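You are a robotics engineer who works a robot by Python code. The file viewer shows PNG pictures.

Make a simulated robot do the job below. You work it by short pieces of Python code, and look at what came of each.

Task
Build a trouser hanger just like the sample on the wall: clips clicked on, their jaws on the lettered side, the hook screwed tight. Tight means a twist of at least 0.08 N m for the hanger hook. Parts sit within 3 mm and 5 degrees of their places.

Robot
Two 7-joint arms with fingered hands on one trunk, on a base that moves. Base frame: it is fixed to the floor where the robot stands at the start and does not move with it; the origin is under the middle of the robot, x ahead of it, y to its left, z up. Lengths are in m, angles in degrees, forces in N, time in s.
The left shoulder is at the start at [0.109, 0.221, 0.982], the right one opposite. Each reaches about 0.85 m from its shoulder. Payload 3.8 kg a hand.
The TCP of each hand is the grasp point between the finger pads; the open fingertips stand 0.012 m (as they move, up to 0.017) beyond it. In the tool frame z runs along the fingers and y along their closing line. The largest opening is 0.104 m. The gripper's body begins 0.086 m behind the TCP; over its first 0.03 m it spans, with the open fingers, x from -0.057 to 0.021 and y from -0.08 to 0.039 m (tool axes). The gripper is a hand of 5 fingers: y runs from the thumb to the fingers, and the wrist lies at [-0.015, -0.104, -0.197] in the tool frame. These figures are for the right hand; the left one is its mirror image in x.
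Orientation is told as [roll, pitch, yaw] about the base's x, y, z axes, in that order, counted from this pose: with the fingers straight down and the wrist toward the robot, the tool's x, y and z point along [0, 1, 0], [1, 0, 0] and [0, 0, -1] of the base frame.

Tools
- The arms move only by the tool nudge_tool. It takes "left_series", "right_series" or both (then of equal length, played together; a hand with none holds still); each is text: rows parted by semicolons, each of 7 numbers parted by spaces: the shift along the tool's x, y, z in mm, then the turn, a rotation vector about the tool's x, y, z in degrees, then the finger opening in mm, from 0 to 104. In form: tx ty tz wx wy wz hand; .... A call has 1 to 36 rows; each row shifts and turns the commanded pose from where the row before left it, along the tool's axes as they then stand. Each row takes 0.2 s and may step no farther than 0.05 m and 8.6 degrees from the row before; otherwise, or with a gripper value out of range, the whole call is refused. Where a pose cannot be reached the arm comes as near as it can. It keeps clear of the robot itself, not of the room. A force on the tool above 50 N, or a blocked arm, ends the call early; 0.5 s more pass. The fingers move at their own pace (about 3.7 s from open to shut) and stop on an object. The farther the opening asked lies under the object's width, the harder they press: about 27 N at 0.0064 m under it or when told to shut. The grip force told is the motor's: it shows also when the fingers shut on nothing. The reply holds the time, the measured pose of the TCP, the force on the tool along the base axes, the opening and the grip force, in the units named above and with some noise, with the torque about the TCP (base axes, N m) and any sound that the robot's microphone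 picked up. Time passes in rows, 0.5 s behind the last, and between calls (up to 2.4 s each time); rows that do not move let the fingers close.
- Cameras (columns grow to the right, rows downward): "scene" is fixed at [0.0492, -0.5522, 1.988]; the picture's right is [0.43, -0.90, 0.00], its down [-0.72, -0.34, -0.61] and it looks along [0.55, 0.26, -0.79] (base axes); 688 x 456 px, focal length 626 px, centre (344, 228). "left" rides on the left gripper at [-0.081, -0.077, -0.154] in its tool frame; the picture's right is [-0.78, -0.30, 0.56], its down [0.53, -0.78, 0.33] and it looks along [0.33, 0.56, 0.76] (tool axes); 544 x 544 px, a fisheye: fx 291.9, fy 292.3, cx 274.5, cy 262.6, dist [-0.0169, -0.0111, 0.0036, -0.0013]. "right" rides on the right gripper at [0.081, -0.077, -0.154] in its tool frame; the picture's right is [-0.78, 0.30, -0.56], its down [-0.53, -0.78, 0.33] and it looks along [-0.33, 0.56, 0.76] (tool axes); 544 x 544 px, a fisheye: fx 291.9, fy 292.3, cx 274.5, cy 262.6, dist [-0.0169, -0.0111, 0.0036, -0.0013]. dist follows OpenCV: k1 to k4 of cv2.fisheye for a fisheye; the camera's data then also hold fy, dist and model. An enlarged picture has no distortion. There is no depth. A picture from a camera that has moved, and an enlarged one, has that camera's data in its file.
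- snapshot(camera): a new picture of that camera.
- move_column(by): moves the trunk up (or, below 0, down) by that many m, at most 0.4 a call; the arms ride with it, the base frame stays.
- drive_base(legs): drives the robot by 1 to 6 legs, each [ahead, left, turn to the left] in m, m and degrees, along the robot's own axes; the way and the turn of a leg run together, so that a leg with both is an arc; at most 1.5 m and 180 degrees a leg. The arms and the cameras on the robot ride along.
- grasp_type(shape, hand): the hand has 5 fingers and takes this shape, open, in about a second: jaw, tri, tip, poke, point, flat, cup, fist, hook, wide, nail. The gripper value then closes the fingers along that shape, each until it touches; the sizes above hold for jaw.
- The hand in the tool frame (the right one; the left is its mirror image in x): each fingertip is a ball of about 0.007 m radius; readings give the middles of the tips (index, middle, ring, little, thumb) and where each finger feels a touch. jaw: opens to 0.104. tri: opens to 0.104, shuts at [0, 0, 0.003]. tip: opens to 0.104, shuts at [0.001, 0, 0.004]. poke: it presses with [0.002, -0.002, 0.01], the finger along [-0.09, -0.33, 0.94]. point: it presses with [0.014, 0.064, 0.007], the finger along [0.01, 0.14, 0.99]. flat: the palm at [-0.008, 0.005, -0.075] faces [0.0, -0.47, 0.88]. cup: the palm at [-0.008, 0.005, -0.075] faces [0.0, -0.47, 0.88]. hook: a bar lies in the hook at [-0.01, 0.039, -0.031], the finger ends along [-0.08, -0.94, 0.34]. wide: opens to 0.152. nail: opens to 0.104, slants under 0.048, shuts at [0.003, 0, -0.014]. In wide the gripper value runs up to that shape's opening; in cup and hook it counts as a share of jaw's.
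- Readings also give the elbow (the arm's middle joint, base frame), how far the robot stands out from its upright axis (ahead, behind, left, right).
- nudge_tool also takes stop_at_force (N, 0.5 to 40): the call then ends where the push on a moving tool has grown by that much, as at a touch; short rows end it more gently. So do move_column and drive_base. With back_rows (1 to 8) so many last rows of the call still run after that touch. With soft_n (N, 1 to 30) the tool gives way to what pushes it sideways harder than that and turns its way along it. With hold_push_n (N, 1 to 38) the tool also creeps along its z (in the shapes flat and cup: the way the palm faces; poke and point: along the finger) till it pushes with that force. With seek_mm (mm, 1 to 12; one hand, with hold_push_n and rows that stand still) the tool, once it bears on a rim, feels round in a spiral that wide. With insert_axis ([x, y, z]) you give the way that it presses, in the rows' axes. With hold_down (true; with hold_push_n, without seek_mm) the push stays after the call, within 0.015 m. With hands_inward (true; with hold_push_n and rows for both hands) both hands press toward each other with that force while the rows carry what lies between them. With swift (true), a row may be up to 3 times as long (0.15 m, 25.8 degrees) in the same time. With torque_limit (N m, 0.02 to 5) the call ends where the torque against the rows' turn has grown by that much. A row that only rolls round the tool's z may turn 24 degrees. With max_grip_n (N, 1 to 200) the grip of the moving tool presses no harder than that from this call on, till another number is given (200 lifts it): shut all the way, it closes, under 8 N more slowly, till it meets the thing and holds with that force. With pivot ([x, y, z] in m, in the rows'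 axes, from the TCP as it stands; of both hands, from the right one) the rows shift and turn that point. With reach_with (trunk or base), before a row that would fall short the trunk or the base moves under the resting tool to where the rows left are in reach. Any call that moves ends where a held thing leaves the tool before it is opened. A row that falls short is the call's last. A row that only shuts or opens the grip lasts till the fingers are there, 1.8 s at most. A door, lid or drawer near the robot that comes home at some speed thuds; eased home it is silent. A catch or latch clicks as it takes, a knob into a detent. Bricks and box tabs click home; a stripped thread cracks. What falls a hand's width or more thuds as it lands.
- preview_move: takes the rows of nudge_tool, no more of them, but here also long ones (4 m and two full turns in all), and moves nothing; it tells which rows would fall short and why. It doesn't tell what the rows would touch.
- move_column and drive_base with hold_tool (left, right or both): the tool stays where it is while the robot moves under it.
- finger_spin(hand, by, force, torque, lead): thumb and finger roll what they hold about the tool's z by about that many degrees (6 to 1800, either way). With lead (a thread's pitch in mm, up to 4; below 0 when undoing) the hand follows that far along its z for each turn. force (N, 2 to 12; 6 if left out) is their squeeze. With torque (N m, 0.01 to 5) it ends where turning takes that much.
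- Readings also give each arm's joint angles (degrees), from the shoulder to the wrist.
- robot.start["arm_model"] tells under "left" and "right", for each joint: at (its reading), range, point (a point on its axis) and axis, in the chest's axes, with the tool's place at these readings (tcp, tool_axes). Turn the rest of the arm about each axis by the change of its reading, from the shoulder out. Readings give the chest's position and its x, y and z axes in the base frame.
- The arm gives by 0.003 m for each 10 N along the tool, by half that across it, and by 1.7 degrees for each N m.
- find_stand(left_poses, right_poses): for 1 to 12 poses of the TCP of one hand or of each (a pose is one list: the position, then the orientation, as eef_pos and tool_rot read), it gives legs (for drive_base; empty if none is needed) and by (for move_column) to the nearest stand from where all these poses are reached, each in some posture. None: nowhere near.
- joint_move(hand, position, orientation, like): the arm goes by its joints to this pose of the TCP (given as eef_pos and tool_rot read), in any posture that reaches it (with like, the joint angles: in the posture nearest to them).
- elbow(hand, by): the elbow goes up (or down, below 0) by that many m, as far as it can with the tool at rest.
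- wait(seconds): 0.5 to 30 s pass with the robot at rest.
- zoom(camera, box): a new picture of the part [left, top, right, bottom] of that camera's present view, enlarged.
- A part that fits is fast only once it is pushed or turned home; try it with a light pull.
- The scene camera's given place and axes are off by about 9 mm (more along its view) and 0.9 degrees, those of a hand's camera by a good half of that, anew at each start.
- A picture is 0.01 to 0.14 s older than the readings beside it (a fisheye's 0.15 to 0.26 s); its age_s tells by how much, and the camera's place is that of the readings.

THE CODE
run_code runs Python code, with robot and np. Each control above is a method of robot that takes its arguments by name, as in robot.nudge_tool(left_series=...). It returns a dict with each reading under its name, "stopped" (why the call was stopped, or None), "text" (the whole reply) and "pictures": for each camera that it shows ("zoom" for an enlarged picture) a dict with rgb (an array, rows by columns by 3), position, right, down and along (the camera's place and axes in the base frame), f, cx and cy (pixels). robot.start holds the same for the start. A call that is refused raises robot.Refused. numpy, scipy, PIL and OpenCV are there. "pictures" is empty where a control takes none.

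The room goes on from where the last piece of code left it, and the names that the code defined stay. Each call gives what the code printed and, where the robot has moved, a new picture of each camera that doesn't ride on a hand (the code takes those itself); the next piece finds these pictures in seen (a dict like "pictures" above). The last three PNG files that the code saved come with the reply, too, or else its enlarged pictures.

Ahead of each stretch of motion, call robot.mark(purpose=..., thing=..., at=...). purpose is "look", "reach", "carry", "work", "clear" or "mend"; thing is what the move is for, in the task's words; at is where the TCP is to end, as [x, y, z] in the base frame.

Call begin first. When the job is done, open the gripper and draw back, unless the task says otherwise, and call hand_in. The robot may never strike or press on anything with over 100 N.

Request:
begin()

```text
The code runs in /workdir/runs/start0.
clock: 0.0
left_eef_pos: [0.5524, 0.0726, 1.1216]
left_tool_rot: [-0.1, 0.0, 0.0]
left_contact_force: [1.3, -1.3, 0.0]
left_moment: [0.0, 0.0, -0.01]
left_finger_gap: 0.1035
left_gripper_force: 0.0
left_shape: jaw
left_fingertips: [[-0.0061, 0.0581, 0.0032], [0.0119, 0.0589, 0.0042], [0.0275, 0.06, 0.0], [0.043, 0.0572, -0.0191], [-0.0007, -0.0587, 0.0014]]
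left_joint angles: [130.6, 23.0, -55.5, 85.4, 70.5, -115.2, 53.3]
left_elbow: [0.3668, 0.3134, 1.0951]
right_eef_pos: [0.3608, -0.3923, 1.1407]
right_tool_rot: [0.0, 0.0, 0.0]
right_contact_force: [1.2, -0.1, 0.1]
right_moment: [0.04, 0.01, 0.03]
right_finger_gap: 0.1037
right_gripper_force: 0.1
right_shape: jaw
right_fingertips: [[0.0055, 0.0581, 0.003], [-0.011, 0.0591, 0.0038], [-0.028, 0.0594, 0.0], [-0.0433, 0.0571, -0.0181], [0.0006, -0.0584, 0.0021]]
right_joint angles: [64.4, 121.6, 5.5, 104.4, 123.7, -93.8, 15.1]
right_elbow: [0.0213, -0.4692, 1.1144]
trunk travel left (down, up): [-0.085, 0.371]
robot x, y, heading: [-0.0002, -0.0002, 0.3]
stands out: [0.629, 0.316, 0.391, 0.542]
chest position: [0.0722, -0.0001, 0.9958]
chest axes: [[0.9364, 0.0, -0.3511], [0.0, 1.0, 0.0001], [0.3511, -0.0001, 0.9364]]
at 0 s; pictures: scene
```

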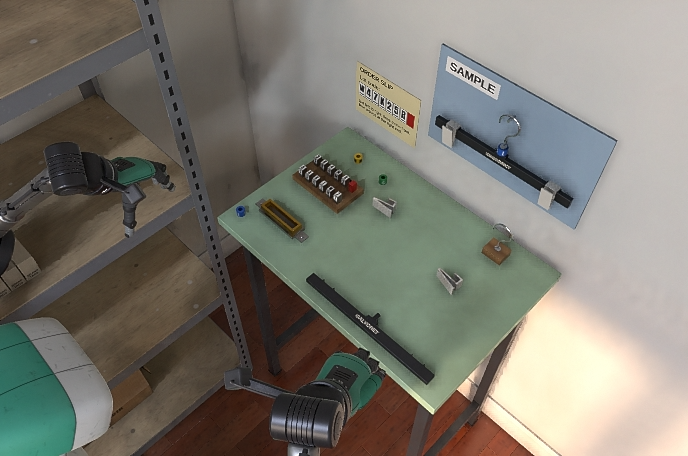

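```python
from PIL import Image
import json
print(robot.start.keys())
s=robot.start['pictures']['scene']
print({k:v for k,v in s.items() if k!='rgb'})
def save(p,name):
    Image.fromarray(np.asarray(p['rgb']).astype(np.uint8)).save(name)
z1=robot.zoom(camera='scene',box=[420,30,630,240])['pictures']['zoom']
z2=robot.zoom(camera='scene',box=[290,250,450,410])['pictures']['zoom']
z3=robot.zoom(camera='scene',box=[220,110,420,270])['pictures']['zoom']
print({k:v for k,v in z1.items() if k!='rgb'}, z1['rgb'].shape)
save(z1,'a.png');save(z2,'b.png');save(z3,'c.png')
print(robot.start['arm_model'])
```

```text
dict_keys(['stopped', 'text', 'clock', 'left_eef_pos', 'left_tool_rot', 'left_contact_force', 'left_moment', 'left_finger_gap', 'left_gripper_force', 'left_shape', 'left_fingertips', 'left_joint angles', 'left_elbow', 'right_eef_pos', 'right_tool_rot', 'right_contact_force', 'right_moment', 'right_finger_gap', 'right_gripper_force', 'right_shape', 'right_fingertips', 'right_joint angles', 'right_elbow', 'trunk travel left (down, up)', 'robot x, y, heading', 'stands out', 'chest position', 'chest axes', 'pictures', 'arm_model'])
{'position': array([ 0.0492, -0.5522,  1.988 ]), 'right': array([ 0.4277, -0.9039,  0.    ]), 'down': array([-0.717 , -0.3392, -0.609 ]), 'along': array([ 0.5505,  0.2605, -0.7932]), 'f': 626.4, 'cx': 344.0, 'cy': 228.0, 'age_s': 0.046}
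{'position': array([ 0.0492, -0.5522,  1.988 ]), 'right': array([ 0.4277, -0.9039,  0.    ]), 'down': array([-0.717 , -0.3392, -0.609 ]), 'along': array([ 0.5505,  0.2605, -0.7932]), 'f': 1360.2, 'cx': -49.0, 'cy': 429.9, 'age_s': 0.046} (456, 688, 3)
{'left': {'at': [130.63, 22.99, -55.54, 85.44, 70.49, -115.17, 53.29], 'range': [[-66.0, 170.0], [-23.0, 147.0], [-147.0, 147.0], [2.0, 144.0], [-164.0, 164.0], [-115.0, 115.0], [-172.0, 172.0]], 'point': [[0.0396, 0.1522, 0.0002], [0.0396, 0.2212, 0.0002], [0.1008, 0.2554, 0.0527], [0.2399, 0.3128, 0.1942], [0.2536, 0.25, 0.2822], [0.2384, 0.0882, 0.435], [0.2848, 0.0882, 0.4054]], 'axis': [[0.0, -1.0, 0.0001], [-0.6515, 0.0001, 0.7587], [-0.6984, -0.3907, -0.5997], [0.7048, -0.5209, -0.4815], [0.0684, 0.7255, -0.6848], [-0.4301, -0.5979, -0.6764], [-0.8438, -0.0001, 0.5367]], 'slides': [False, False, False, False, False, False, False], 'tcp': [0.4054, 0.0732, 0.2869], 'tool_axes': [[-0.0001, 1.0, -0.0001], [0.9364, 0.0002, 0.3509], [0.3509, 0.0, -0.9364]]}, 'right': {'at': [64.42, 121.57, 5.52, 104.35, 123.69, -93.75, 15.11], 'range': [[-66.0, 170.0], [-23.0, 147.0], [-147.0, 147.0], [2.0, 144.0], [-164.0, 164.0], [-115.0, 115.0], [-172.0, 172.0]], 'point': [[0.0396, -0.152, 0.0002], [0.0396, -0.221, 0.0002], [-0.0018, -0.2957, 0.02], [-0.0878, -0.4683, 0.0938], [-0.0503, -0.4651, 0.1961], [0.0527, -0.4071, 0.3853], [0.0991, -0.4071, 0.3558]], 'axis': [[0.0, -1.0, 0.0001], [-0.4315, -0.0001, -0.9021], [-0.4723, -0.852, 0.226], [-0.8065, 0.5211, 0.2792], [0.4616, 0.26, 0.8481], [0.14, -0.9654, 0.2198], [0.8439, 0.0002, -0.5365]], 'slides': [False, False, False, False, False, False, False], 'tcp': [0.2197, -0.392, 0.2372], 'tool_axes': [[-0.0002, 1.0, 0.0002], [0.9363, 0.0001, 0.3511], [0.3511, 0.0002, -0.9363]]}}
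at 0 s; pictures: a.png, b.png, c.png
```

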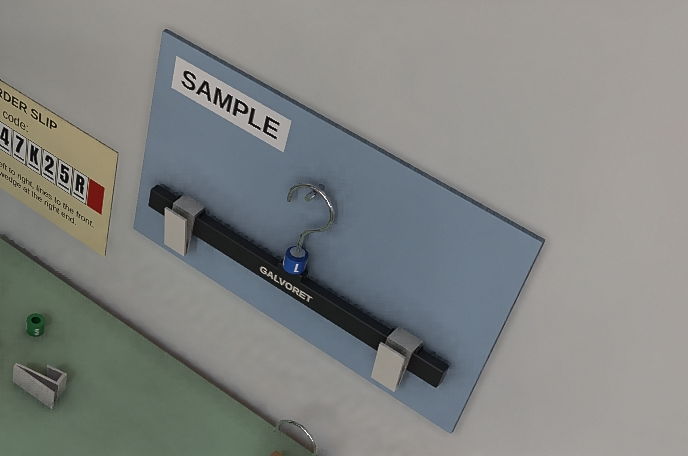

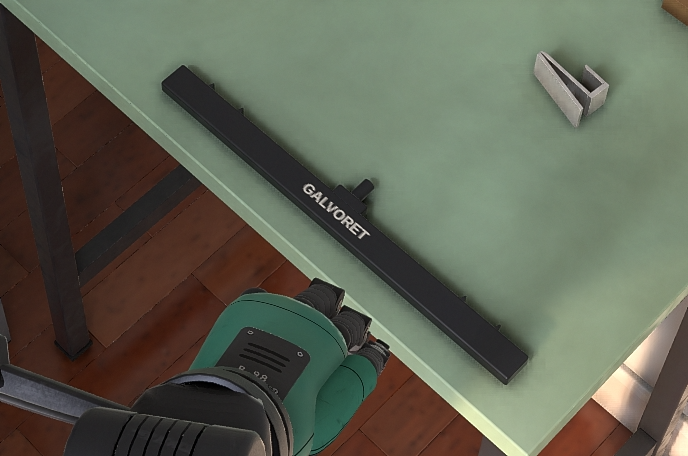

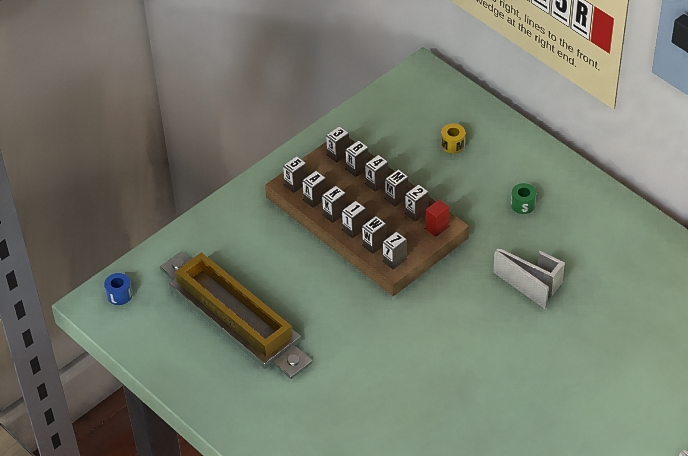

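```python
def zm(box,name,cam='scene'):
    p=robot.zoom(camera=cam,box=box)['pictures']['zoom']; save(p,name); return p
zs1=zm([470,105,545,180],'a.png')
zs2=zm([425,105,480,160],'b.png')
zs3=zm([525,170,585,220],'c.png')
for p in (zs1,zs2,zs3): print(p['f'],p['cx'],p['cy'])
```

```text
3808.7 -650.1 747.8
5193.6 -555.6 1019.8
5713.0 -1580.3 529.0
at 0 s; pictures: a.png, b.png, c.png
```

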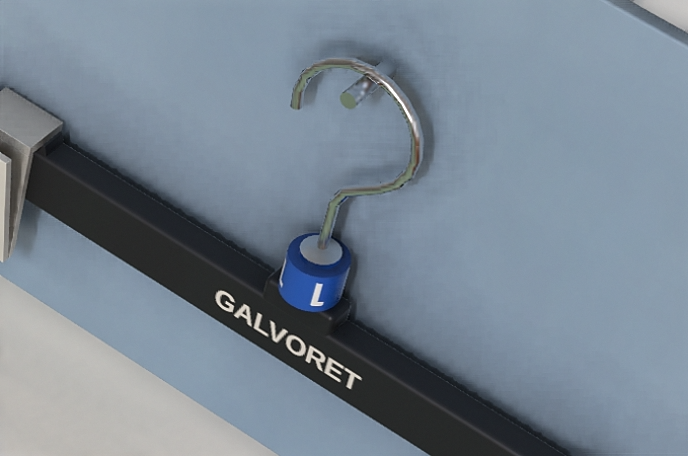

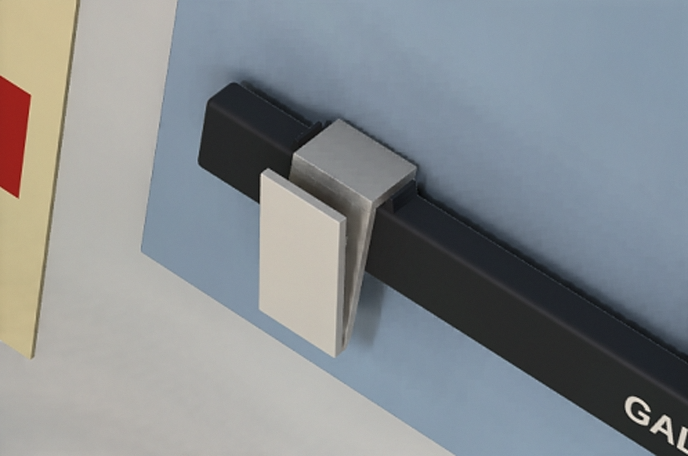

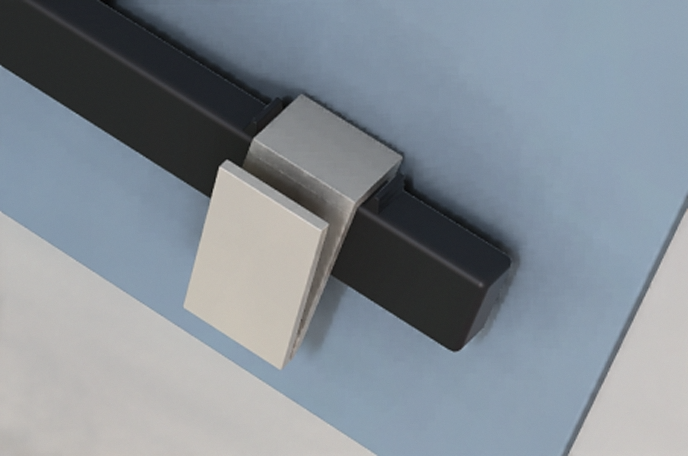

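```python
zc1=zm([360,185,410,230],'a.png')
zc2=zm([425,258,475,303],'b.png')
zh=zm([470,215,530,270],'c.png')
for p in (zc1,zc2,zh): print(p['f'],p['cx'],p['cy'])
```

```text
6347.8 -71.5 435.7
6347.8 -730.1 -304.0
5193.6 -949.4 107.8
at 0 s; pictures: a.png, b.png, c.png
```

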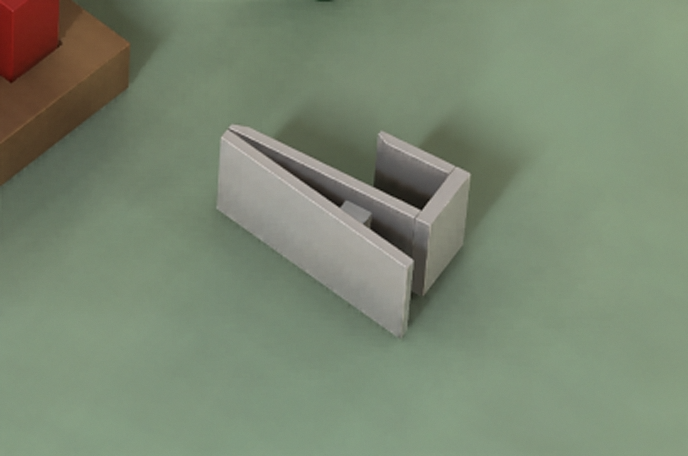

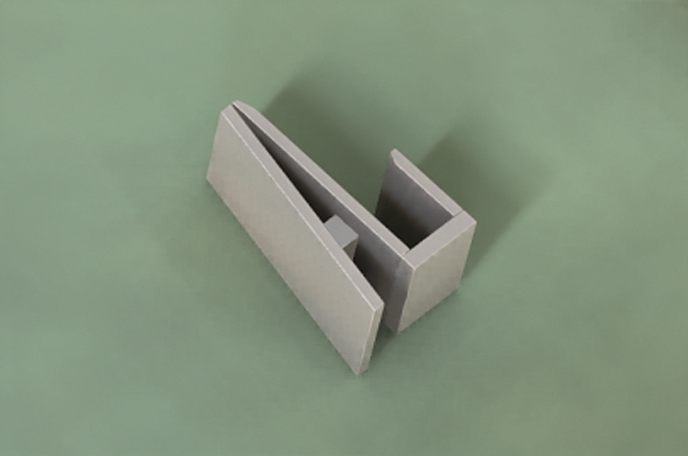

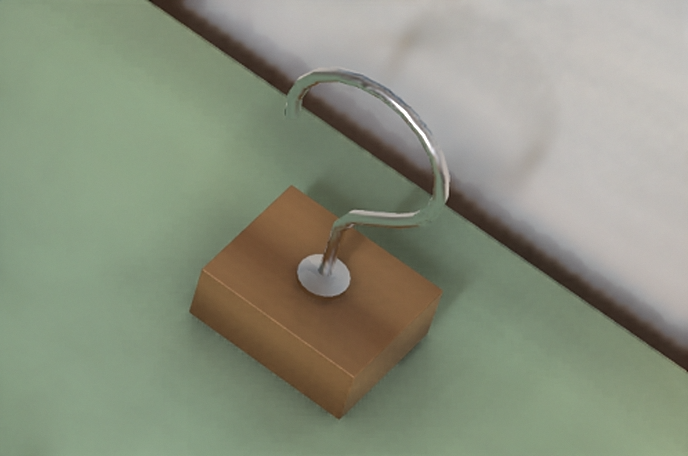

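```python
pl=robot.snapshot(camera='left')['pictures']['left']; pr=robot.snapshot(camera='right')['pictures']['right']
save(pl,'a.png');save(pr,'b.png')
print({k:v for k,v in pl.items() if k!='rgb'});print({k:v for k,v in pr.items() if k!='rgb'})
zb=zm([345,300,400,345],'c.png')
```

```text
{'position': array([ 0.4767, -0.0073,  1.2749]), 'right': array([-0.2969, -0.7759, -0.5566]), 'down': array([-0.7766,  0.5354, -0.3321]), 'along': array([ 0.5557,  0.3337, -0.7614]), 'f': 291.9, 'cx': 274.5, 'cy': 262.6, 'fy': 292.3, 'dist': array([-0.0169, -0.0111,  0.0036, -0.0013]), 'model': 'fisheye', 'age_s': 0.198}
{'position': array([ 0.2834, -0.3101,  1.2952]), 'right': array([ 0.2963, -0.7767,  0.5559]), 'down': array([-0.7766, -0.5348, -0.3332]), 'along': array([ 0.5561, -0.333 , -0.7615]), 'f': 291.9, 'cx': 274.5, 'cy': 262.6, 'fy': 292.3, 'dist': array([-0.0169, -0.0111,  0.0036, -0.0013]), 'model': 'fisheye', 'age_s': 0.184}
at 0 s; pictures: a.png, b.png, c.png
```

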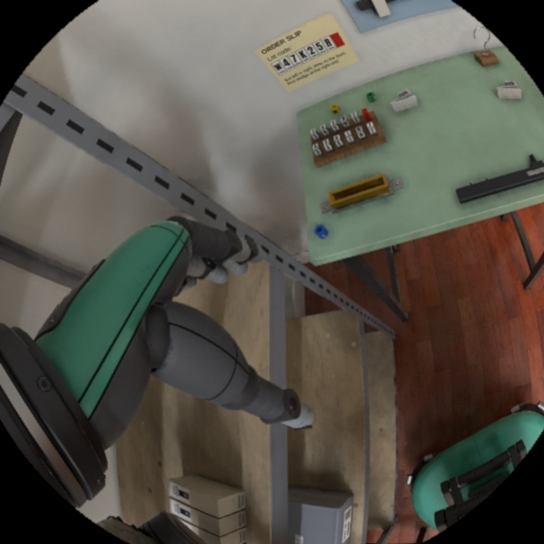

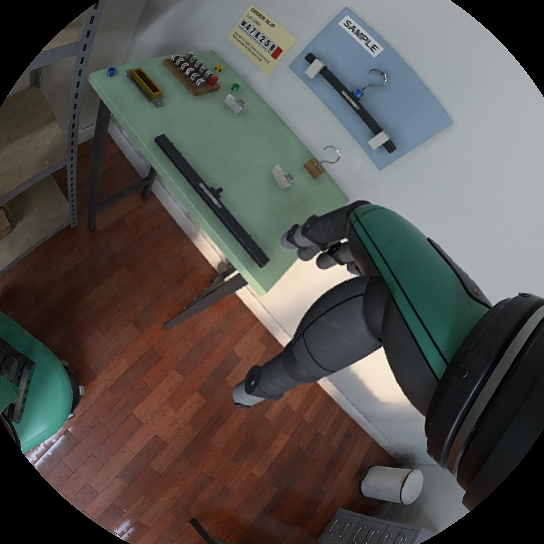

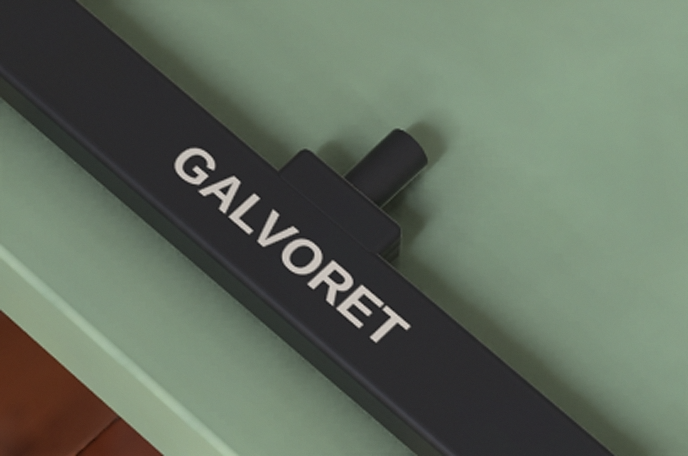

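```python
a=zm([488,138,518,163],'a.png')
b=zm([226,198,256,223],'b.png')
c=zm([345,145,400,190],'c.png')
```

```text
at 0 s; pictures: a.png, b.png, c.png
```

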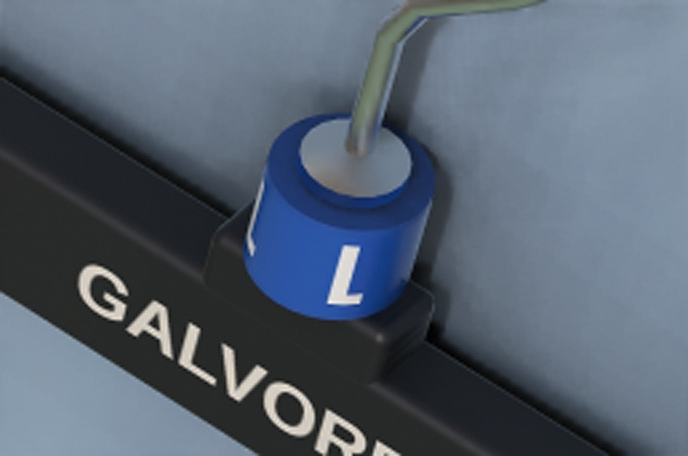

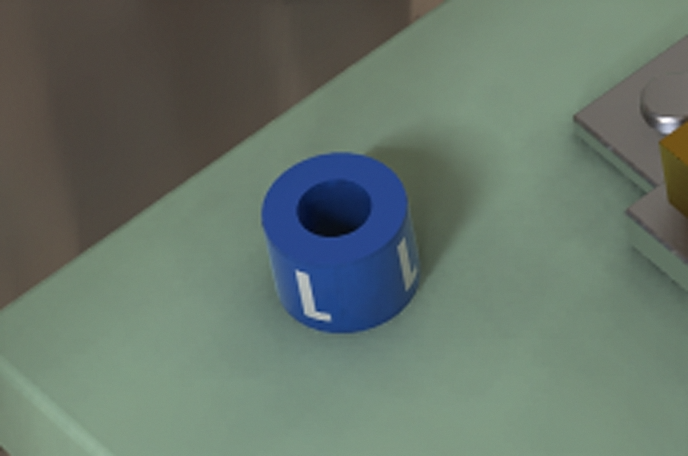

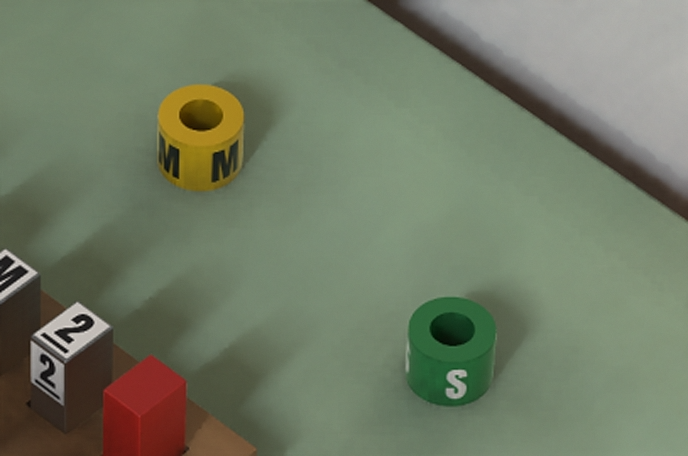

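```python
zr1=zm([295,40,410,160],'a.png','right')
zr2=zm([145,120,305,280],'b.png','right')
zl1=zm([295,85,455,250],'c.png','left')
for p in (zr1,zr2,zl1): print({k:v for k,v in p.items() if k!='rgb'},p['rgb'].shape)
```

```text
{'position': array([ 0.2834, -0.3101,  1.2952]), 'right': array([ 0.2963, -0.7767,  0.5559]), 'down': array([-0.7766, -0.5348, -0.3332]), 'along': array([ 0.5561, -0.333 , -0.7615]), 'f': 743.7, 'cx': -4.6, 'cy': 817.1, 'age_s': 0.184} (544, 544, 3)
{'position': array([ 0.2834, -0.3101,  1.2952]), 'right': array([ 0.2963, -0.7767,  0.5559]), 'down': array([-0.7766, -0.5348, -0.3332]), 'along': array([ 0.5561, -0.333 , -0.7615]), 'f': 843.2, 'cx': 446.1, 'cy': 489.8, 'age_s': 0.184} (544, 544, 3)
{'position': array([ 0.4767, -0.0073,  1.2749]), 'right': array([-0.2969, -0.7759, -0.5566]), 'down': array([-0.7766,  0.5354, -0.3321]), 'along': array([ 0.5557,  0.3337, -0.7614]), 'f': 671.1, 'cx': -43.5, 'cy': 572.8, 'age_s': 0.198} (544, 544, 3)
at 0 s; pictures: a.png, b.png, c.png
```

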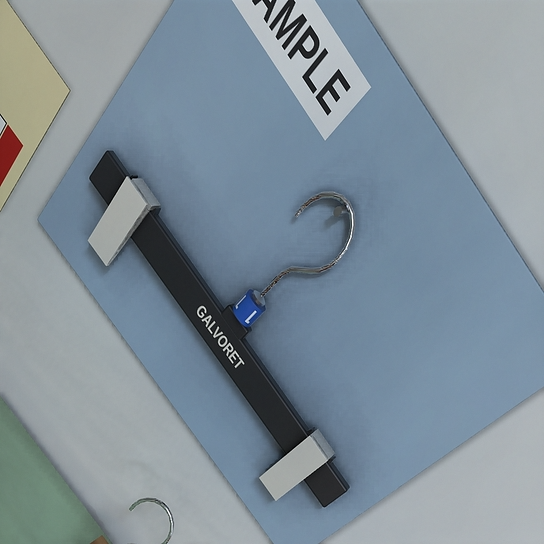

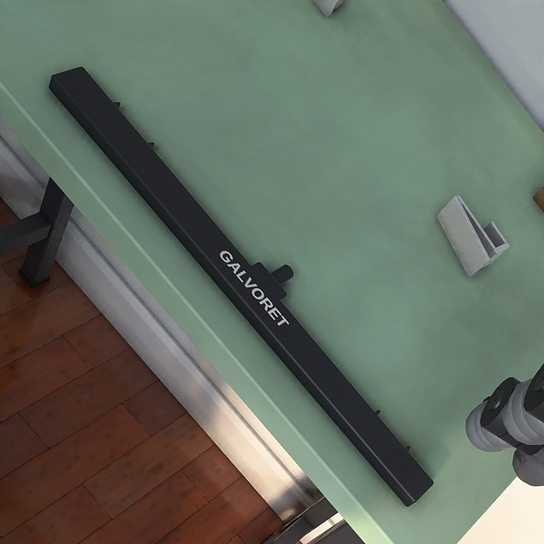

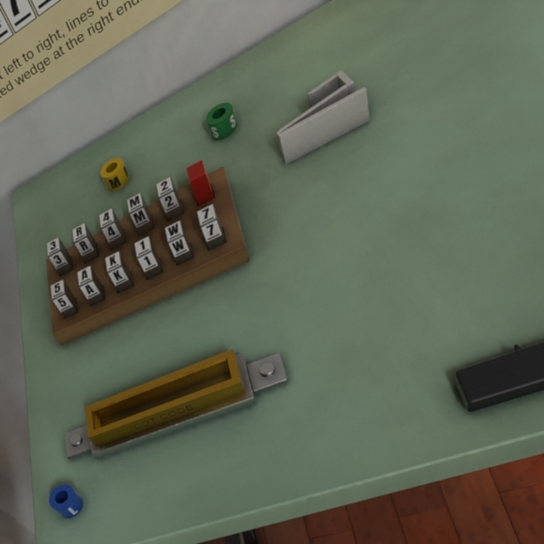

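```python
import cv2
from PIL import ImageDraw
from scipy.spatial.transform import Rotation as Rot
np.set_printoptions(precision=4,suppress=True,linewidth=150)
def ray(p,u,v):
    if p.get('model')=='fisheye':
        K=np.array([[p['f'],0,p['cx']],[0,p['fy'],p['cy']],[0,0,1.]])
        x,y=cv2.fisheye.undistortPoints(np.array([[[u,v]]],float),K,np.array(p['dist'],float))[0,0]
    else:
        x=(u-p['cx'])/p['f'];y=(v-p['cy'])/p['f']
    d=np.array(p['right'])*x+np.array(p['down'])*y+np.array(p['along'])
    return np.array(p['position'],float),d/np.linalg.norm(d)
def proj(p,X):
    X=np.atleast_2d(X)-p['position']
    c=np.stack([X@p['right'],X@p['down'],X@p['along']],1)
    if p.get('model')=='fisheye':
        r=np.hypot(c[:,0],c[:,1]);th=np.arctan2(r,c[:,2]);k=p['dist']
        td=th*(1+k[0]*th**2+k[1]*th**4+k[2]*th**6+k[3]*th**8)
        return np.stack([p['cx']+p['f']*td*c[:,0]/r,p['cy']+p['fy']*td*c[:,1]/r],1)
    return np.stack([p['cx']+p['f']*c[:,0]/c[:,2],p['cy']+p['f']*c[:,1]/c[:,2]],1)
def tri(*obs):
    A=np.zeros((3,3));b=np.zeros(3);R=[]
    for p,u,v in obs:
        o,d=ray(p,u,v);M=np.eye(3)-np.outer(d,d);A+=M;b+=M@o;R.append((o,M))
    X=np.linalg.solve(A,b)
    return X,[round(float(np.linalg.norm(M@(X-o)))*1000,1) for o,M in R]
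def onz(p,u,v,z):
    o,d=ray(p,u,v);return o+d*(z-o[2])/d[2]
print('bar L top front',tri((z2,162,82),(zr2,51,75),(zl1,461,388)))
print('bar L top back',tri((z2,183,65),(zr2,82,66)))
print('bar R top front',tri((z2,506,378),(zr2,413,502)))
print('bar R top back',tri((z2,529,356),(zr2,434,482)))
print('blue',tri((z3,117,283),(zl1,62,495)))
print('green',tri((z3,524,192),(zl1,220,112)))
print('yellow',tri((z3,453,131),(zl1,112,166)))
print('clip1 tip',tri((zc1,229,128),(zl1,279,131)))
print('clip2 tip',tri((zc2,230,104),(zr2,456,196)))
print('sample ring',tri((zs1,321,248),(zr1,258,297)))
print('sample barL',tri((zs2,208,100),(zr1,106,151)))
print('sample barR',tri((zs3,485,287),(zr1,346,491)))
zl2=zm([440,20,544,215],'a.png','left')
zr3=zm([255,135,355,215],'b.png','right')
zr4=zm([80,40,260,130],'c.png','right')
```

```text
bar L top front (array([ 0.6844, -0.1618,  0.8565]), [8.0, 5.7, 3.0])
bar L top back (array([ 0.6742, -0.1834,  0.896 ]), [2.9, 2.9])
bar R top front (array([ 0.5679, -0.4813,  0.8643]), [6.4, 6.4])
bar R top back (array([ 0.5887, -0.4894,  0.8662]), [6.9, 6.9])
blue (array([0.7956, 0.0723, 0.8388]), [2.8, 2.8])
green (array([ 1.0212, -0.1979,  0.8519]), [1.7, 1.7])
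yellow (array([ 1.0611, -0.1126,  0.8521]), [2.1, 2.1])
clip1 tip (array([ 0.9435, -0.2063,  0.8632]), [2.0, 2.0])
clip2 tip (array([ 0.8044, -0.4129,  0.8898]), [5.8, 5.8])
sample ring (array([ 0.9957, -0.4536,  1.0959]), [5.9, 5.9])
sample barL (array([ 1.0419, -0.2964,  1.0709]), [4.5, 4.5])
sample barR (array([ 0.9361, -0.6094,  1.0688]), [6.7, 6.7])
at 0 s; pictures: a.png, b.png, c.png
```

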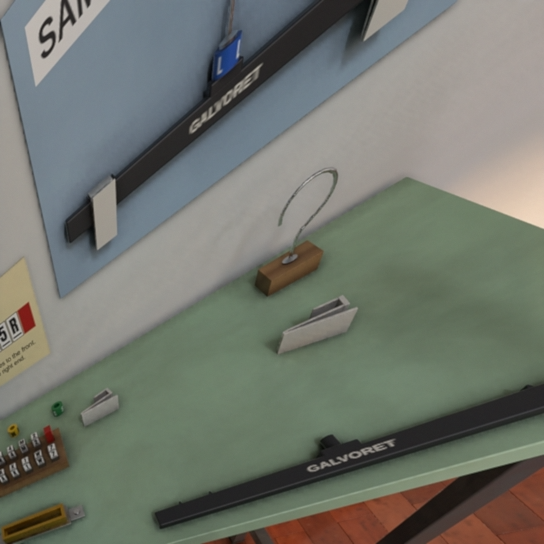

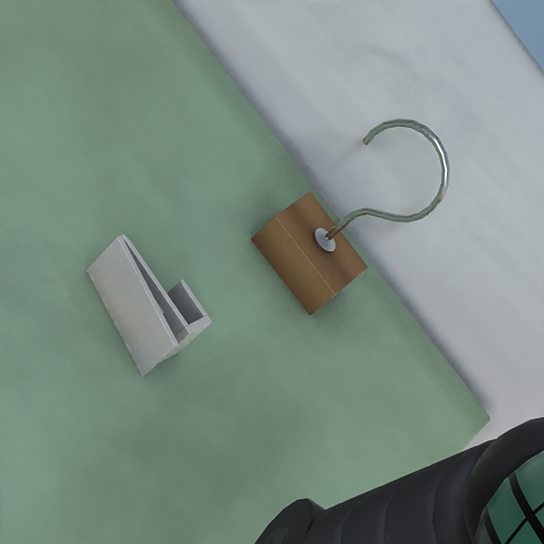

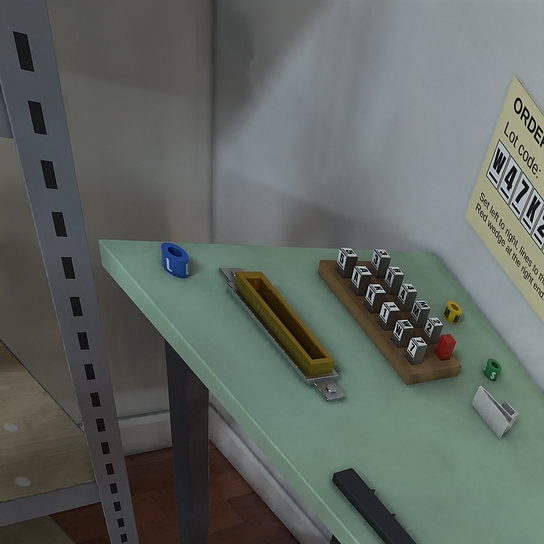

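```python
base={'scene':s,'left':pl,'right':pr}
def zat(cam,X,half,basep=None):
    p=basep or base[cam]
    u,v=proj(p,X)[0]
    W,H=(688,456) if cam=='scene' else (544,544)
    hw=half*(688/456 if cam=='scene' else 1)
    box=[max(0,u-hw),max(0,v-half),min(W,u+hw),min(H,v+half)]
    box=[int(round(b)) for b in box]
    return robot.zoom(camera=cam,box=box)['pictures']['zoom']
def grid(p,name,marks=None,step=50,lines=None):
    im=Image.fromarray(np.asarray(p['rgb']).astype(np.uint8)).copy();d=ImageDraw.Draw(im)
    if marks is not None:
        for u,v in proj(p,np.array(marks)):
            d.ellipse([u-2,v-2,u+2,v+2],outline=(255,0,0))
    if lines is not None:
        for L in lines:
            q=proj(p,np.array(L)); d.line([tuple(x) for x in q],fill=(255,60,60),width=1)
    im.save(name)
def bright(p,name,g=0.55):
    a=(np.asarray(p['rgb'])/255.)**g*255
    Image.fromarray(a.astype(np.uint8)).save(name)
X=np.array([0.688,-0.185,0.853])
BL={c:zat(c,X,h) for c,h in (('scene',25),('left',30),('right',22))}
for c,n in zip(BL,'abc'): bright(BL[c],n+'.png')
```

```text
at 0 s; pictures: a.png, b.png, c.png
```

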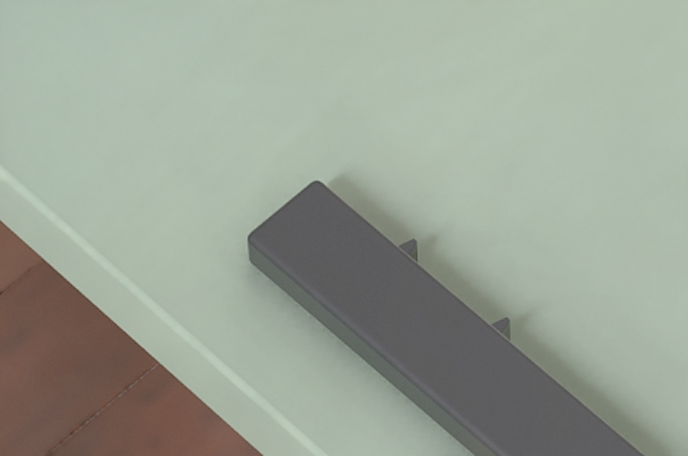

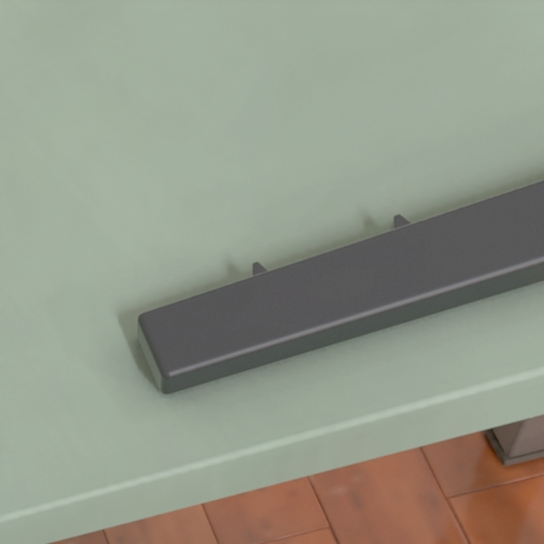

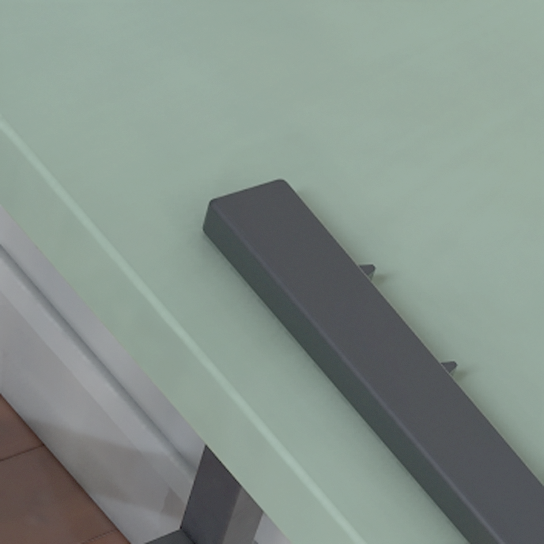

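```python
X=np.array([0.572,-0.49,0.853])
BR={c:zat(c,X,h) for c,h in (('scene',38),('right',36))}
for c,n in zip(BR,'abc'): bright(BR[c],n+'.png')
HKl=zat('left',np.array([0.93,-0.50,0.87]),28); save(HKl,'c.png')
```

```text
at 0 s; pictures: a.png, b.png, c.png
```

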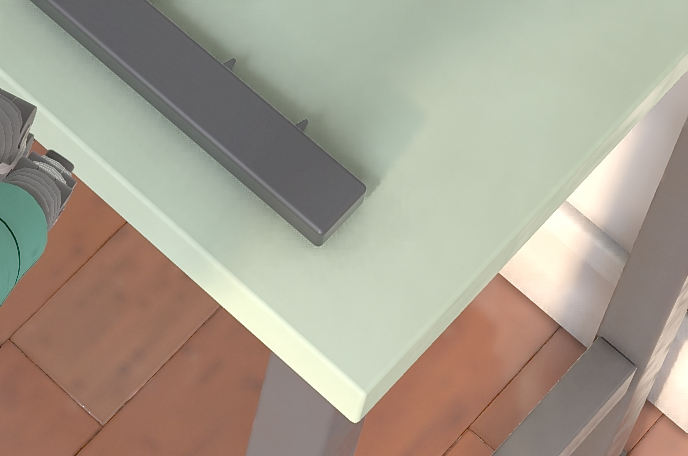

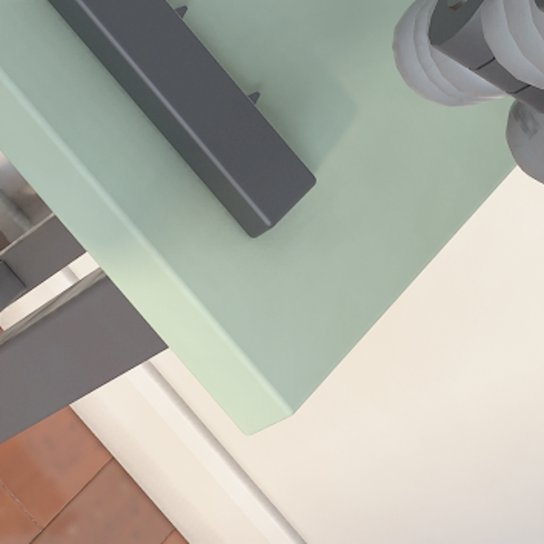

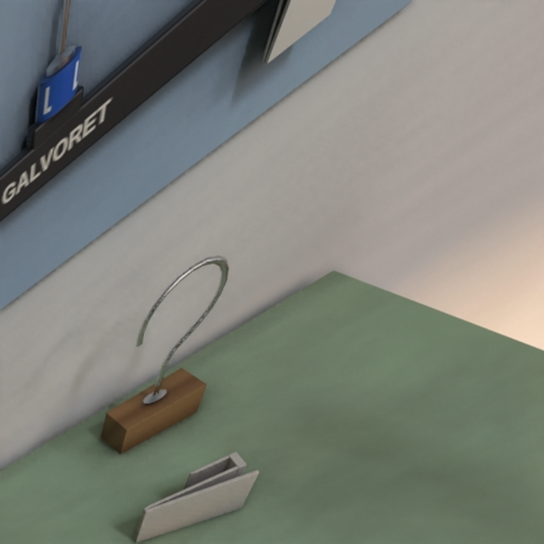

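```python
X=np.array([0.795,0.06,0.84])
RG={c:zat(c,X,h) for c,h in (('scene',32),('left',45),('right',28))}
for c,n in zip(RG,'abc'): save(RG[c],n+'.png')
```

```text
at 0 s; pictures: a.png, b.png, c.png
```

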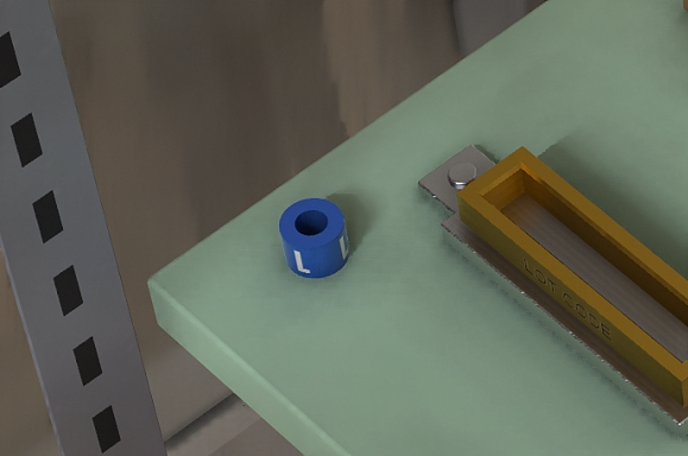

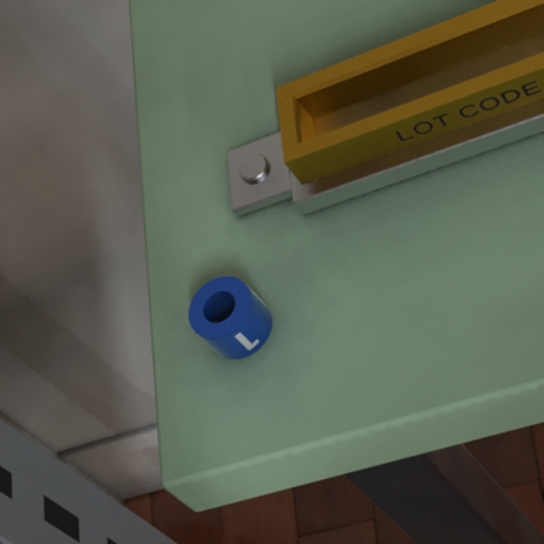

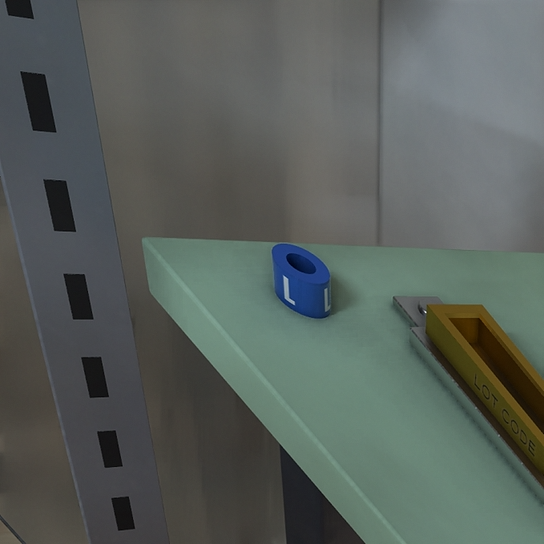

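```python
X=np.array([0.97,-0.215,0.85])
C1={c:zat(c,X,h) for c,h in (('scene',32),('left',32),('right',24))}
for c,n in zip(C1,'abc'): save(C1[c],n+'.png')
```

```text
at 0 s; pictures: a.png, b.png, c.png
```

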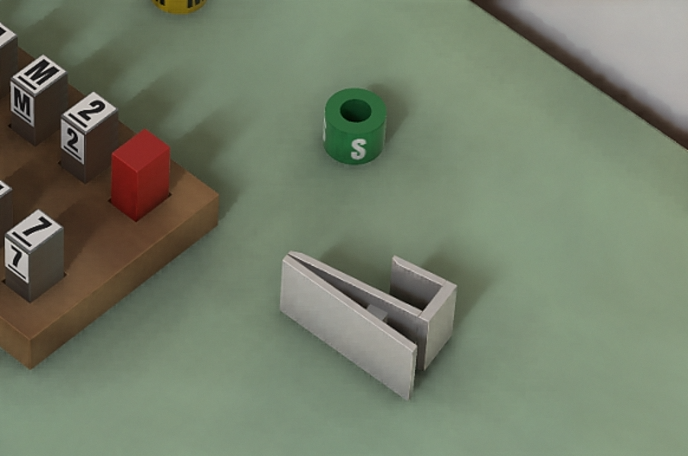

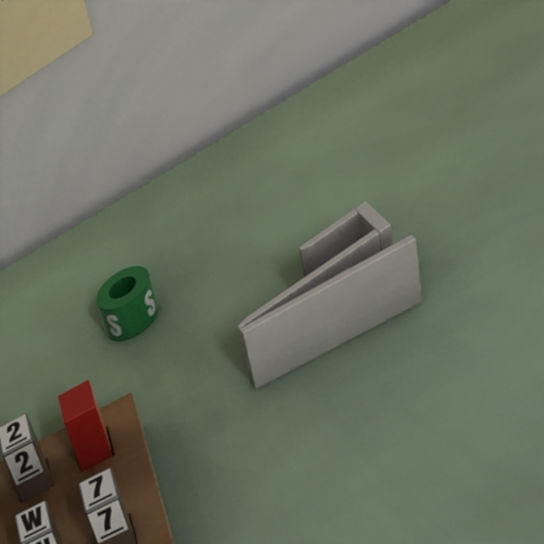

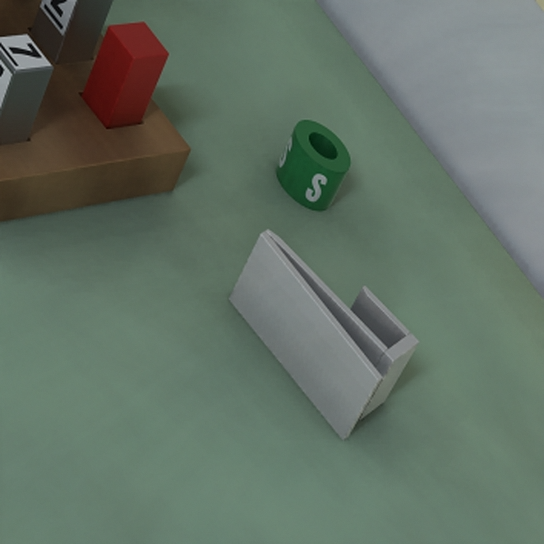

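```python
from scipy.optimize import least_squares
OBS=[] # (name,cam,pic,u,v)
def add(name,*o):
    for cam,p,u,v in o: OBS.append((name,cam,{k:w for k,w in p.items() if k!='rgb'},u,v))
S,L_,R_='scene','left','right'
add('barLF',(S,BL[S],248,235),(L_,BL[L_],163,376),(R_,BL[R_],210,200))
add('barLB',(S,BL[S],318,179),(L_,BL[L_],138,315),(R_,BL[R_],284,178))
add('barRF',(S,BR[S],323,235),(R_,BR[R_],271,227))
add('barRB',(S,BR[S],368,187),(R_,BR[R_],317,180))
add('barLFb',(S,BL[S],250,262),(L_,BL[L_],165,395),(R_,BL[R_],202,230))
add('barRFb',(S,BR[S],319,248),(R_,BR[R_],253,239))
add('tabFR',(S,BR[S],366,398),(R_,BR[R_],293,413))
add('tabFL',(S,RG[S],148,280),(L_,RG[L_],162,487),(R_,RG[R_],142,237))
add('tabFRb',(S,BR[S],357,424),(R_,BR[R_],247,436))
add('tabFLb',(S,RG[S],158,324),(L_,RG[L_],196,513),(R_,RG[R_],149,290))
add('tabBR',(L_,HKl,334,269),(R_,zr3,491,418))
add('blue',(S,RG[S],311,222.5),(L_,RG[L_],219,306.5),(R_,RG[R_],300.5,263.5))
add('green',(S,C1[S],355,110),(L_,C1[L_],122.5,287),(R_,C1[R_],322.5,145.5))
add('goldA',(S,RG[S],523,147),(L_,RG[L_],276,87),(R_,RG[R_],482,305))
add('c1_jtip_t',(S,zc1,222,132),(L_,C1[L_],243,332),(R_,C1[R_],262,234))
add('c1_jtip_b',(S,zc1,217,209),(L_,C1[L_],256,388),(R_,C1[R_],229,299))
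add('c1_jtop_t',(S,zc1,407,266),(L_,C1[L_],417,240),(R_,C1[R_],379,381))
add('c1_jtop_b',(S,zc1,402,337),(L_,C1[L_],422,301),(R_,C1[R_],343,439))
add('c1_rear_t',(S,zc1,470,174),(L_,C1[L_],367,202),(R_,C1[R_],419,341))
add('c1_lip_t',(S,zc1,381,131),(L_,C1[L_],300,246),(R_,C1[R_],365,286))
add('c1_front_t',(S,zc1,429,224),(L_,C1[L_],390,226),(R_,C1[R_],393,359))
add('c2_jtip_t',(S,zc2,222,110),(L_,HKl,146,512),(R_,zr3,119,237))
add('c2_jtip_b',(S,zc2,207,179),(L_,HKl,136,542),(R_,zr3,87,272))
add('c2_jtop_t',(S,zc2,376,310),(L_,HKl,259,472),(R_,zr3,175,345))
add('c2_jtop_b',(S,zc2,358,376),(L_,HKl,241,508),(R_,zr3,142,377))
add('c2_rear_t',(S,zc2,476,221),(L_,HKl,237,452),(R_,zr3,212,321))
add('c2_lip_t',(S,zc2,395,149),(L_,HKl,189,473),(R_,zr3,183,280))
add('c2_front_t',(S,zc2,414,268),(L_,HKl,246,465),(R_,zr3,192,333))
add('flange',(S,zh,324,274),(L_,HKl,155,397),(R_,zr3,325,239))
add('hooktip',(S,zh,292,115),(L_,HKl,139,345),(R_,zr3,365,143))
add('blkFL',(S,zh,202,270),(L_,HKl,126,429),(R_,zr3,275,217))
add('blkFR',(S,zh,354,377),(L_,HKl,207,384),(R_,zr3,334,293))
add('blkBL',(S,zh,292,185),(L_,HKl,107,411),(R_,zr3,310,192))
add('blkBR',(S,zh,442,291),(L_,HKl,182,368),(R_,zr3,368,268))
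add('blkFLb',(S,zh,190,312),(L_,HKl,120,454),(R_,zr3,251,239))
add('blkFRb',(S,zh,340,418),(L_,HKl,196,413),(R_,zr3,310,315))
add('samp_flange',(S,zs1,321,249),(L_,HKl,62,60),(R_,zr1,258.5,297))
def zgroup(n):
    if n in('tabFR','tabFL','tabBR','barLFb','barRFb','blkFLb','blkFRb') or n.endswith('_b'): return 'tab'
    if n.endswith('_t'): return 'clip'
    if n in('barLF','barLB','barRF','barRB'): return 'bar'
    if n in('blue','green'): return 'ring'
    if n in('tabFRb','tabFLb'): return 'under'
    if n in('blkFL','blkFR','blkBL','blkBR'): return 'blk'
    return n
CAL={c:np.zeros(6) for c in (S,L_,R_)}
def corr(p,cam,c=None):
    c=CAL[cam] if c is None else c
    M=np.stack([p['right'],p['down'],p['along']],1)
    U,_,Vt=np.linalg.svd(M);M=U@Vt
    M2=M@Rot.from_rotvec(c[:3]).as_matrix()
    q=dict(p);q['position']=np.array(p['position'])+M@c[3:];q['right'],q['down'],q['along']=M2.T
    return q
def bundle(zfix={}):
    names=sorted({o[0] for o in OBS});groups=sorted({zgroup(n) for n in names})
    P0={n:tri(*[(corr(p,c),u,v) for m,c,p,u,v in OBS if m==n])[0] for n in names}
    x0=np.concatenate([CAL[S],CAL[L_],CAL[R_]]+[P0[n][:2] for n in names]+[[np.mean([P0[n][2] for n in names if zgroup(n)==g])] for g in groups])
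    def un(x):
        cal={S:x[:6],L_:x[6:12],R_:x[12:18]};zz=dict(zip(groups,x[18+2*len(names):]))
        return cal,{n:np.array([x[18+2*i],x[19+2*i],zz[zgroup(n)]]) for i,n in enumerate(names)},zz
    def f(x):
        cal,P,zz=un(x);r=[]
        for n,c,p,u,v in OBS: r+=list((proj(corr(p,c,cal[c]),P[n])[0]-[u,v])/1.5)
        for c,k in((S,1),(L_,.55),(R_,.55)):
            r+=list(cal[c][:3]/(np.radians(.55)*k))+list(cal[c][3:]/(np.array([.005,.005,.008])*k))
        for g,(z,sg) in zfix.items(): r.append((zz[g]-z)/sg)
        return np.array(r)
    so=least_squares(f,x0,x_scale=1e-3);cal,P,zz=un(so.x)
    CAL.update({k:v.copy() for k,v in cal.items()})
    res=so.fun[:2*len(OBS)].reshape(-1,2)*1.5
    print('rms px',res.std(),[(OBS[i][0],OBS[i][1],res[i].round(1)) for i in np.argsort(-np.abs(res).max(1))[:5]])
    cov=np.linalg.inv(so.jac.T@so.jac);sd=np.sqrt(np.diag(cov))
    for c in cal: print(c,np.degrees(cal[c][:3]),cal[c][3:]*1000)
    print('sd xy',sd[18:22]*1000,'sd z',sd[-1]*1000)
    return P,zz
P,zz=bundle()
for n in P: print(n,P[n])
```

```text
rms px 0.6008988441595118 [('c2_front_t', 'right', array([-2.3,  0.1])), ('tabFR', 'scene', array([-0.9, -2.1])), ('tabFR', 'right', array([0.7, 1.8])), ('c1_jtip_t', 'right', array([-0.2, -1.8])), ('c1_jtip_t', 'scene', array([0.8, 1.8]))]
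scene [ 0.1595 -0.2626  0.103 ] [ 0.4347 -5.4226  4.7818]
left [ 0.4666  0.046  -0.3974] [ 0.1784 -1.2752  1.935 ]
right [-0.1092 -0.5778  0.1619] [-1.0136  2.3607 -3.5322]
sd xy [3.9455 2.3286 3.8063 2.3041] sd z 5.23144380380267
barLB [ 0.7004 -0.1653  0.8636]
barLF [ 0.6794 -0.1578  0.8636]
barLFb [ 0.6787 -0.1581  0.8533]
barRB [ 0.5898 -0.4832  0.8636]
barRF [ 0.5684 -0.4759  0.8636]
barRFb [ 0.5685 -0.476   0.8533]
blkBL [ 0.9489 -0.4875  0.873 ]
blkBR [ 0.9321 -0.5336  0.873 ]
blkFL [ 0.9119 -0.4743  0.873 ]
blkFLb [ 0.9123 -0.4743  0.8533]
blkFR [ 0.8956 -0.5205  0.873 ]
blkFRb [ 0.8961 -0.5205  0.8533]
blue [0.7813 0.066  0.8693]
c1_front_t [ 0.93   -0.2539  0.8788]
c1_jtip_b [ 0.9335 -0.201   0.8533]
c1_jtip_t [ 0.9347 -0.201   0.8788]
c1_jtop_b [ 0.9166 -0.2544  0.8533]
c1_jtop_t [ 0.9162 -0.2545  0.8788]
c1_lip_t [ 0.951  -0.2336  0.8788]
c1_rear_t [ 0.9477 -0.2567  0.8788]
c2_front_t [ 0.793  -0.4549  0.8788]
c2_jtip_b [ 0.8122 -0.4055  0.8533]
c2_jtip_t [ 0.813  -0.4056  0.8788]
c2_jtop_b [ 0.7795 -0.4508  0.8533]
c2_jtop_t [ 0.7799 -0.451   0.8788]
c2_lip_t [ 0.8192 -0.4415  0.8788]
c2_rear_t [ 0.8092 -0.4627  0.8788]
flange [ 0.9227 -0.5039  0.8749]
goldA [0.835  0.017  0.8748]
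green [ 1.0125 -0.1935  0.8693]
hooktip [ 0.9301 -0.4836  0.9239]
samp_flange [ 1.0047 -0.4495  1.0904]
tabBR [ 0.9326 -0.6486  0.8533]
tabFL [0.7481 0.1105 0.8533]
tabFLb [0.7481 0.1111 0.8296]
tabFR [ 0.5289 -0.506   0.8533]
tabFRb [ 0.5289 -0.5058  0.8296]
at 0 s; pictures: none, as the robot has not moved
```

```python
def ortho(p,cam,O,ex,ey,w,h,res,name=None,g=0.7,tick=5):
    # image: columns along ex, rows along -ey ; O is the centre; w,h in mm; res px/mm
    q=corr(p,cam);W,H=int(w*res),int(h*res)
    a=(np.arange(W)-W/2)/res/1000;b=-(np.arange(H)-H/2)/res/1000
    A,B=np.meshgrid(a,b);X=np.array(O)+A[...,None]*np.array(ex)+B[...,None]*np.array(ey)
    uv=proj(q,X.reshape(-1,3)).reshape(H,W,2).astype(np.float32)
    im=cv2.remap(np.asarray(p['rgb']).astype(np.uint8),uv[...,0],uv[...,1],cv2.INTER_CUBIC)
    im=((im/255.)**g*255).astype(np.uint8)
    I=Image.fromarray(im);d=ImageDraw.Draw(I)
    for i in range(-int(w/2//tick)*tick,int(w/2)+1,tick):
        for j in range(-int(h/2//tick)*tick,int(h/2)+1,tick):
            x,y=W/2+i*res,H/2-j*res; d.point([(x,y),(x+1,y),(x,y+1),(x-1,y),(x,y-1)],fill=(255,0,0))
        if i%(2*tick)==0: d.text((W/2+i*res-5,2),str(i),fill=(255,255,0))
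    for j in range(-int(h/2//tick)*tick,int(h/2)+1,tick):
        if j%(2*tick)==0: d.text((2,H/2-j*res-5),str(j),fill=(255,255,0))
    if name: I.save(name)
    return I
unit=lambda v:np.array(v,float)/np.linalg.norm(v)
Z=np.array([0,0,1.])
h2=unit(P['c2_rear_t']-P['c2_lip_t']);h1=unit(P['c1_rear_t']-P['c1_lip_t'])
print('clip h heading',np.degrees(np.arctan2(h1[1],h1[0])),np.degrees(np.arctan2(h2[1],h2[0])))
ty=unit(P['tabFL']-P['tabFR']);tx=np.cross(ty,Z);print('table heading',np.degrees(np.arctan2(tx[1],tx[0])))
br=unit(P['barRF']+P['barRB']-P['barLF']-P['barLB']);bh=np.cross(Z,br);bc=(P['barRF']+P['barRB']+P['barLF']+P['barLB'])/4
print('bar h heading',np.degrees(np.arctan2(bh[1],bh[0])),bc)
for n in ['barLF','barRF','blue','c1_rear_t','c2_rear_t','flange','tabFL','tabBR','samp_flange']: print(n,(P[n]-P['tabFR'])@tx,(P[n]-P['tabFR'])@ty)
ortho(zc2,S,P['c2_rear_t']-0.03*h2-0.015*np.cross(Z,h2),h2,np.cross(Z,h2),70,45,12,'a.png')
zbar=robot.zoom(camera='scene',box=[295,265,445,390])['pictures']['zoom']
I1=ortho(zb,S,bc-0.006*Z+0.01*bh,br,bh,80,60,6)
I2=ortho(BR[S],S,bc-0.002*Z+0.13*br,br,bh,100,50,6)
I3=ortho(BL[S],S,bc-0.002*Z-0.13*br,br,bh,100,50,6)
M=Image.new('RGB',(1080,600));M.paste(I1,(0,0));M.paste(I2,(480,0));M.paste(I3,(480,300));M.save('b.png')
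hd=unit((P['flange']-P['hooktip'])*[1,1,0]);print('hook dir',hd,np.degrees(np.arctan2(hd[1],hd[0])))
zhr=zat('right',P['flange']+0.03*Z,22)
ortho(zhr,R_,P['flange']+0.035*Z,-ty,Z,70,90,7,'c.png')
```

```text
clip h heading -98.11232804738957 -115.15849501337354
table heading -19.573135390694215
bar h heading -19.21407289504907 [ 0.6345 -0.3206  0.8636]
barLF 0.025104723231407392 0.3785443245472463
barRF 0.0270882885266837 0.041600516054607586
blue 0.04614234252650721 0.623519194341471
c1_rear_t 0.31103274784964097 0.37521602690246114
c2_rear_t 0.2495797328487574 0.1347685783583075
flange 0.37028714651351863 0.1339590187473172
tabFL -5.721691731118958e-18 0.654367321539172
tabBR 0.42806394108825924 0.0009430713931274947
samp_flange 0.4293724107090943 0.21269596603436147
hook dir [-0.3419 -0.9397 -0.    ] -109.99515172488026
at 0 s; pictures: a.png, b.png, c.png
```

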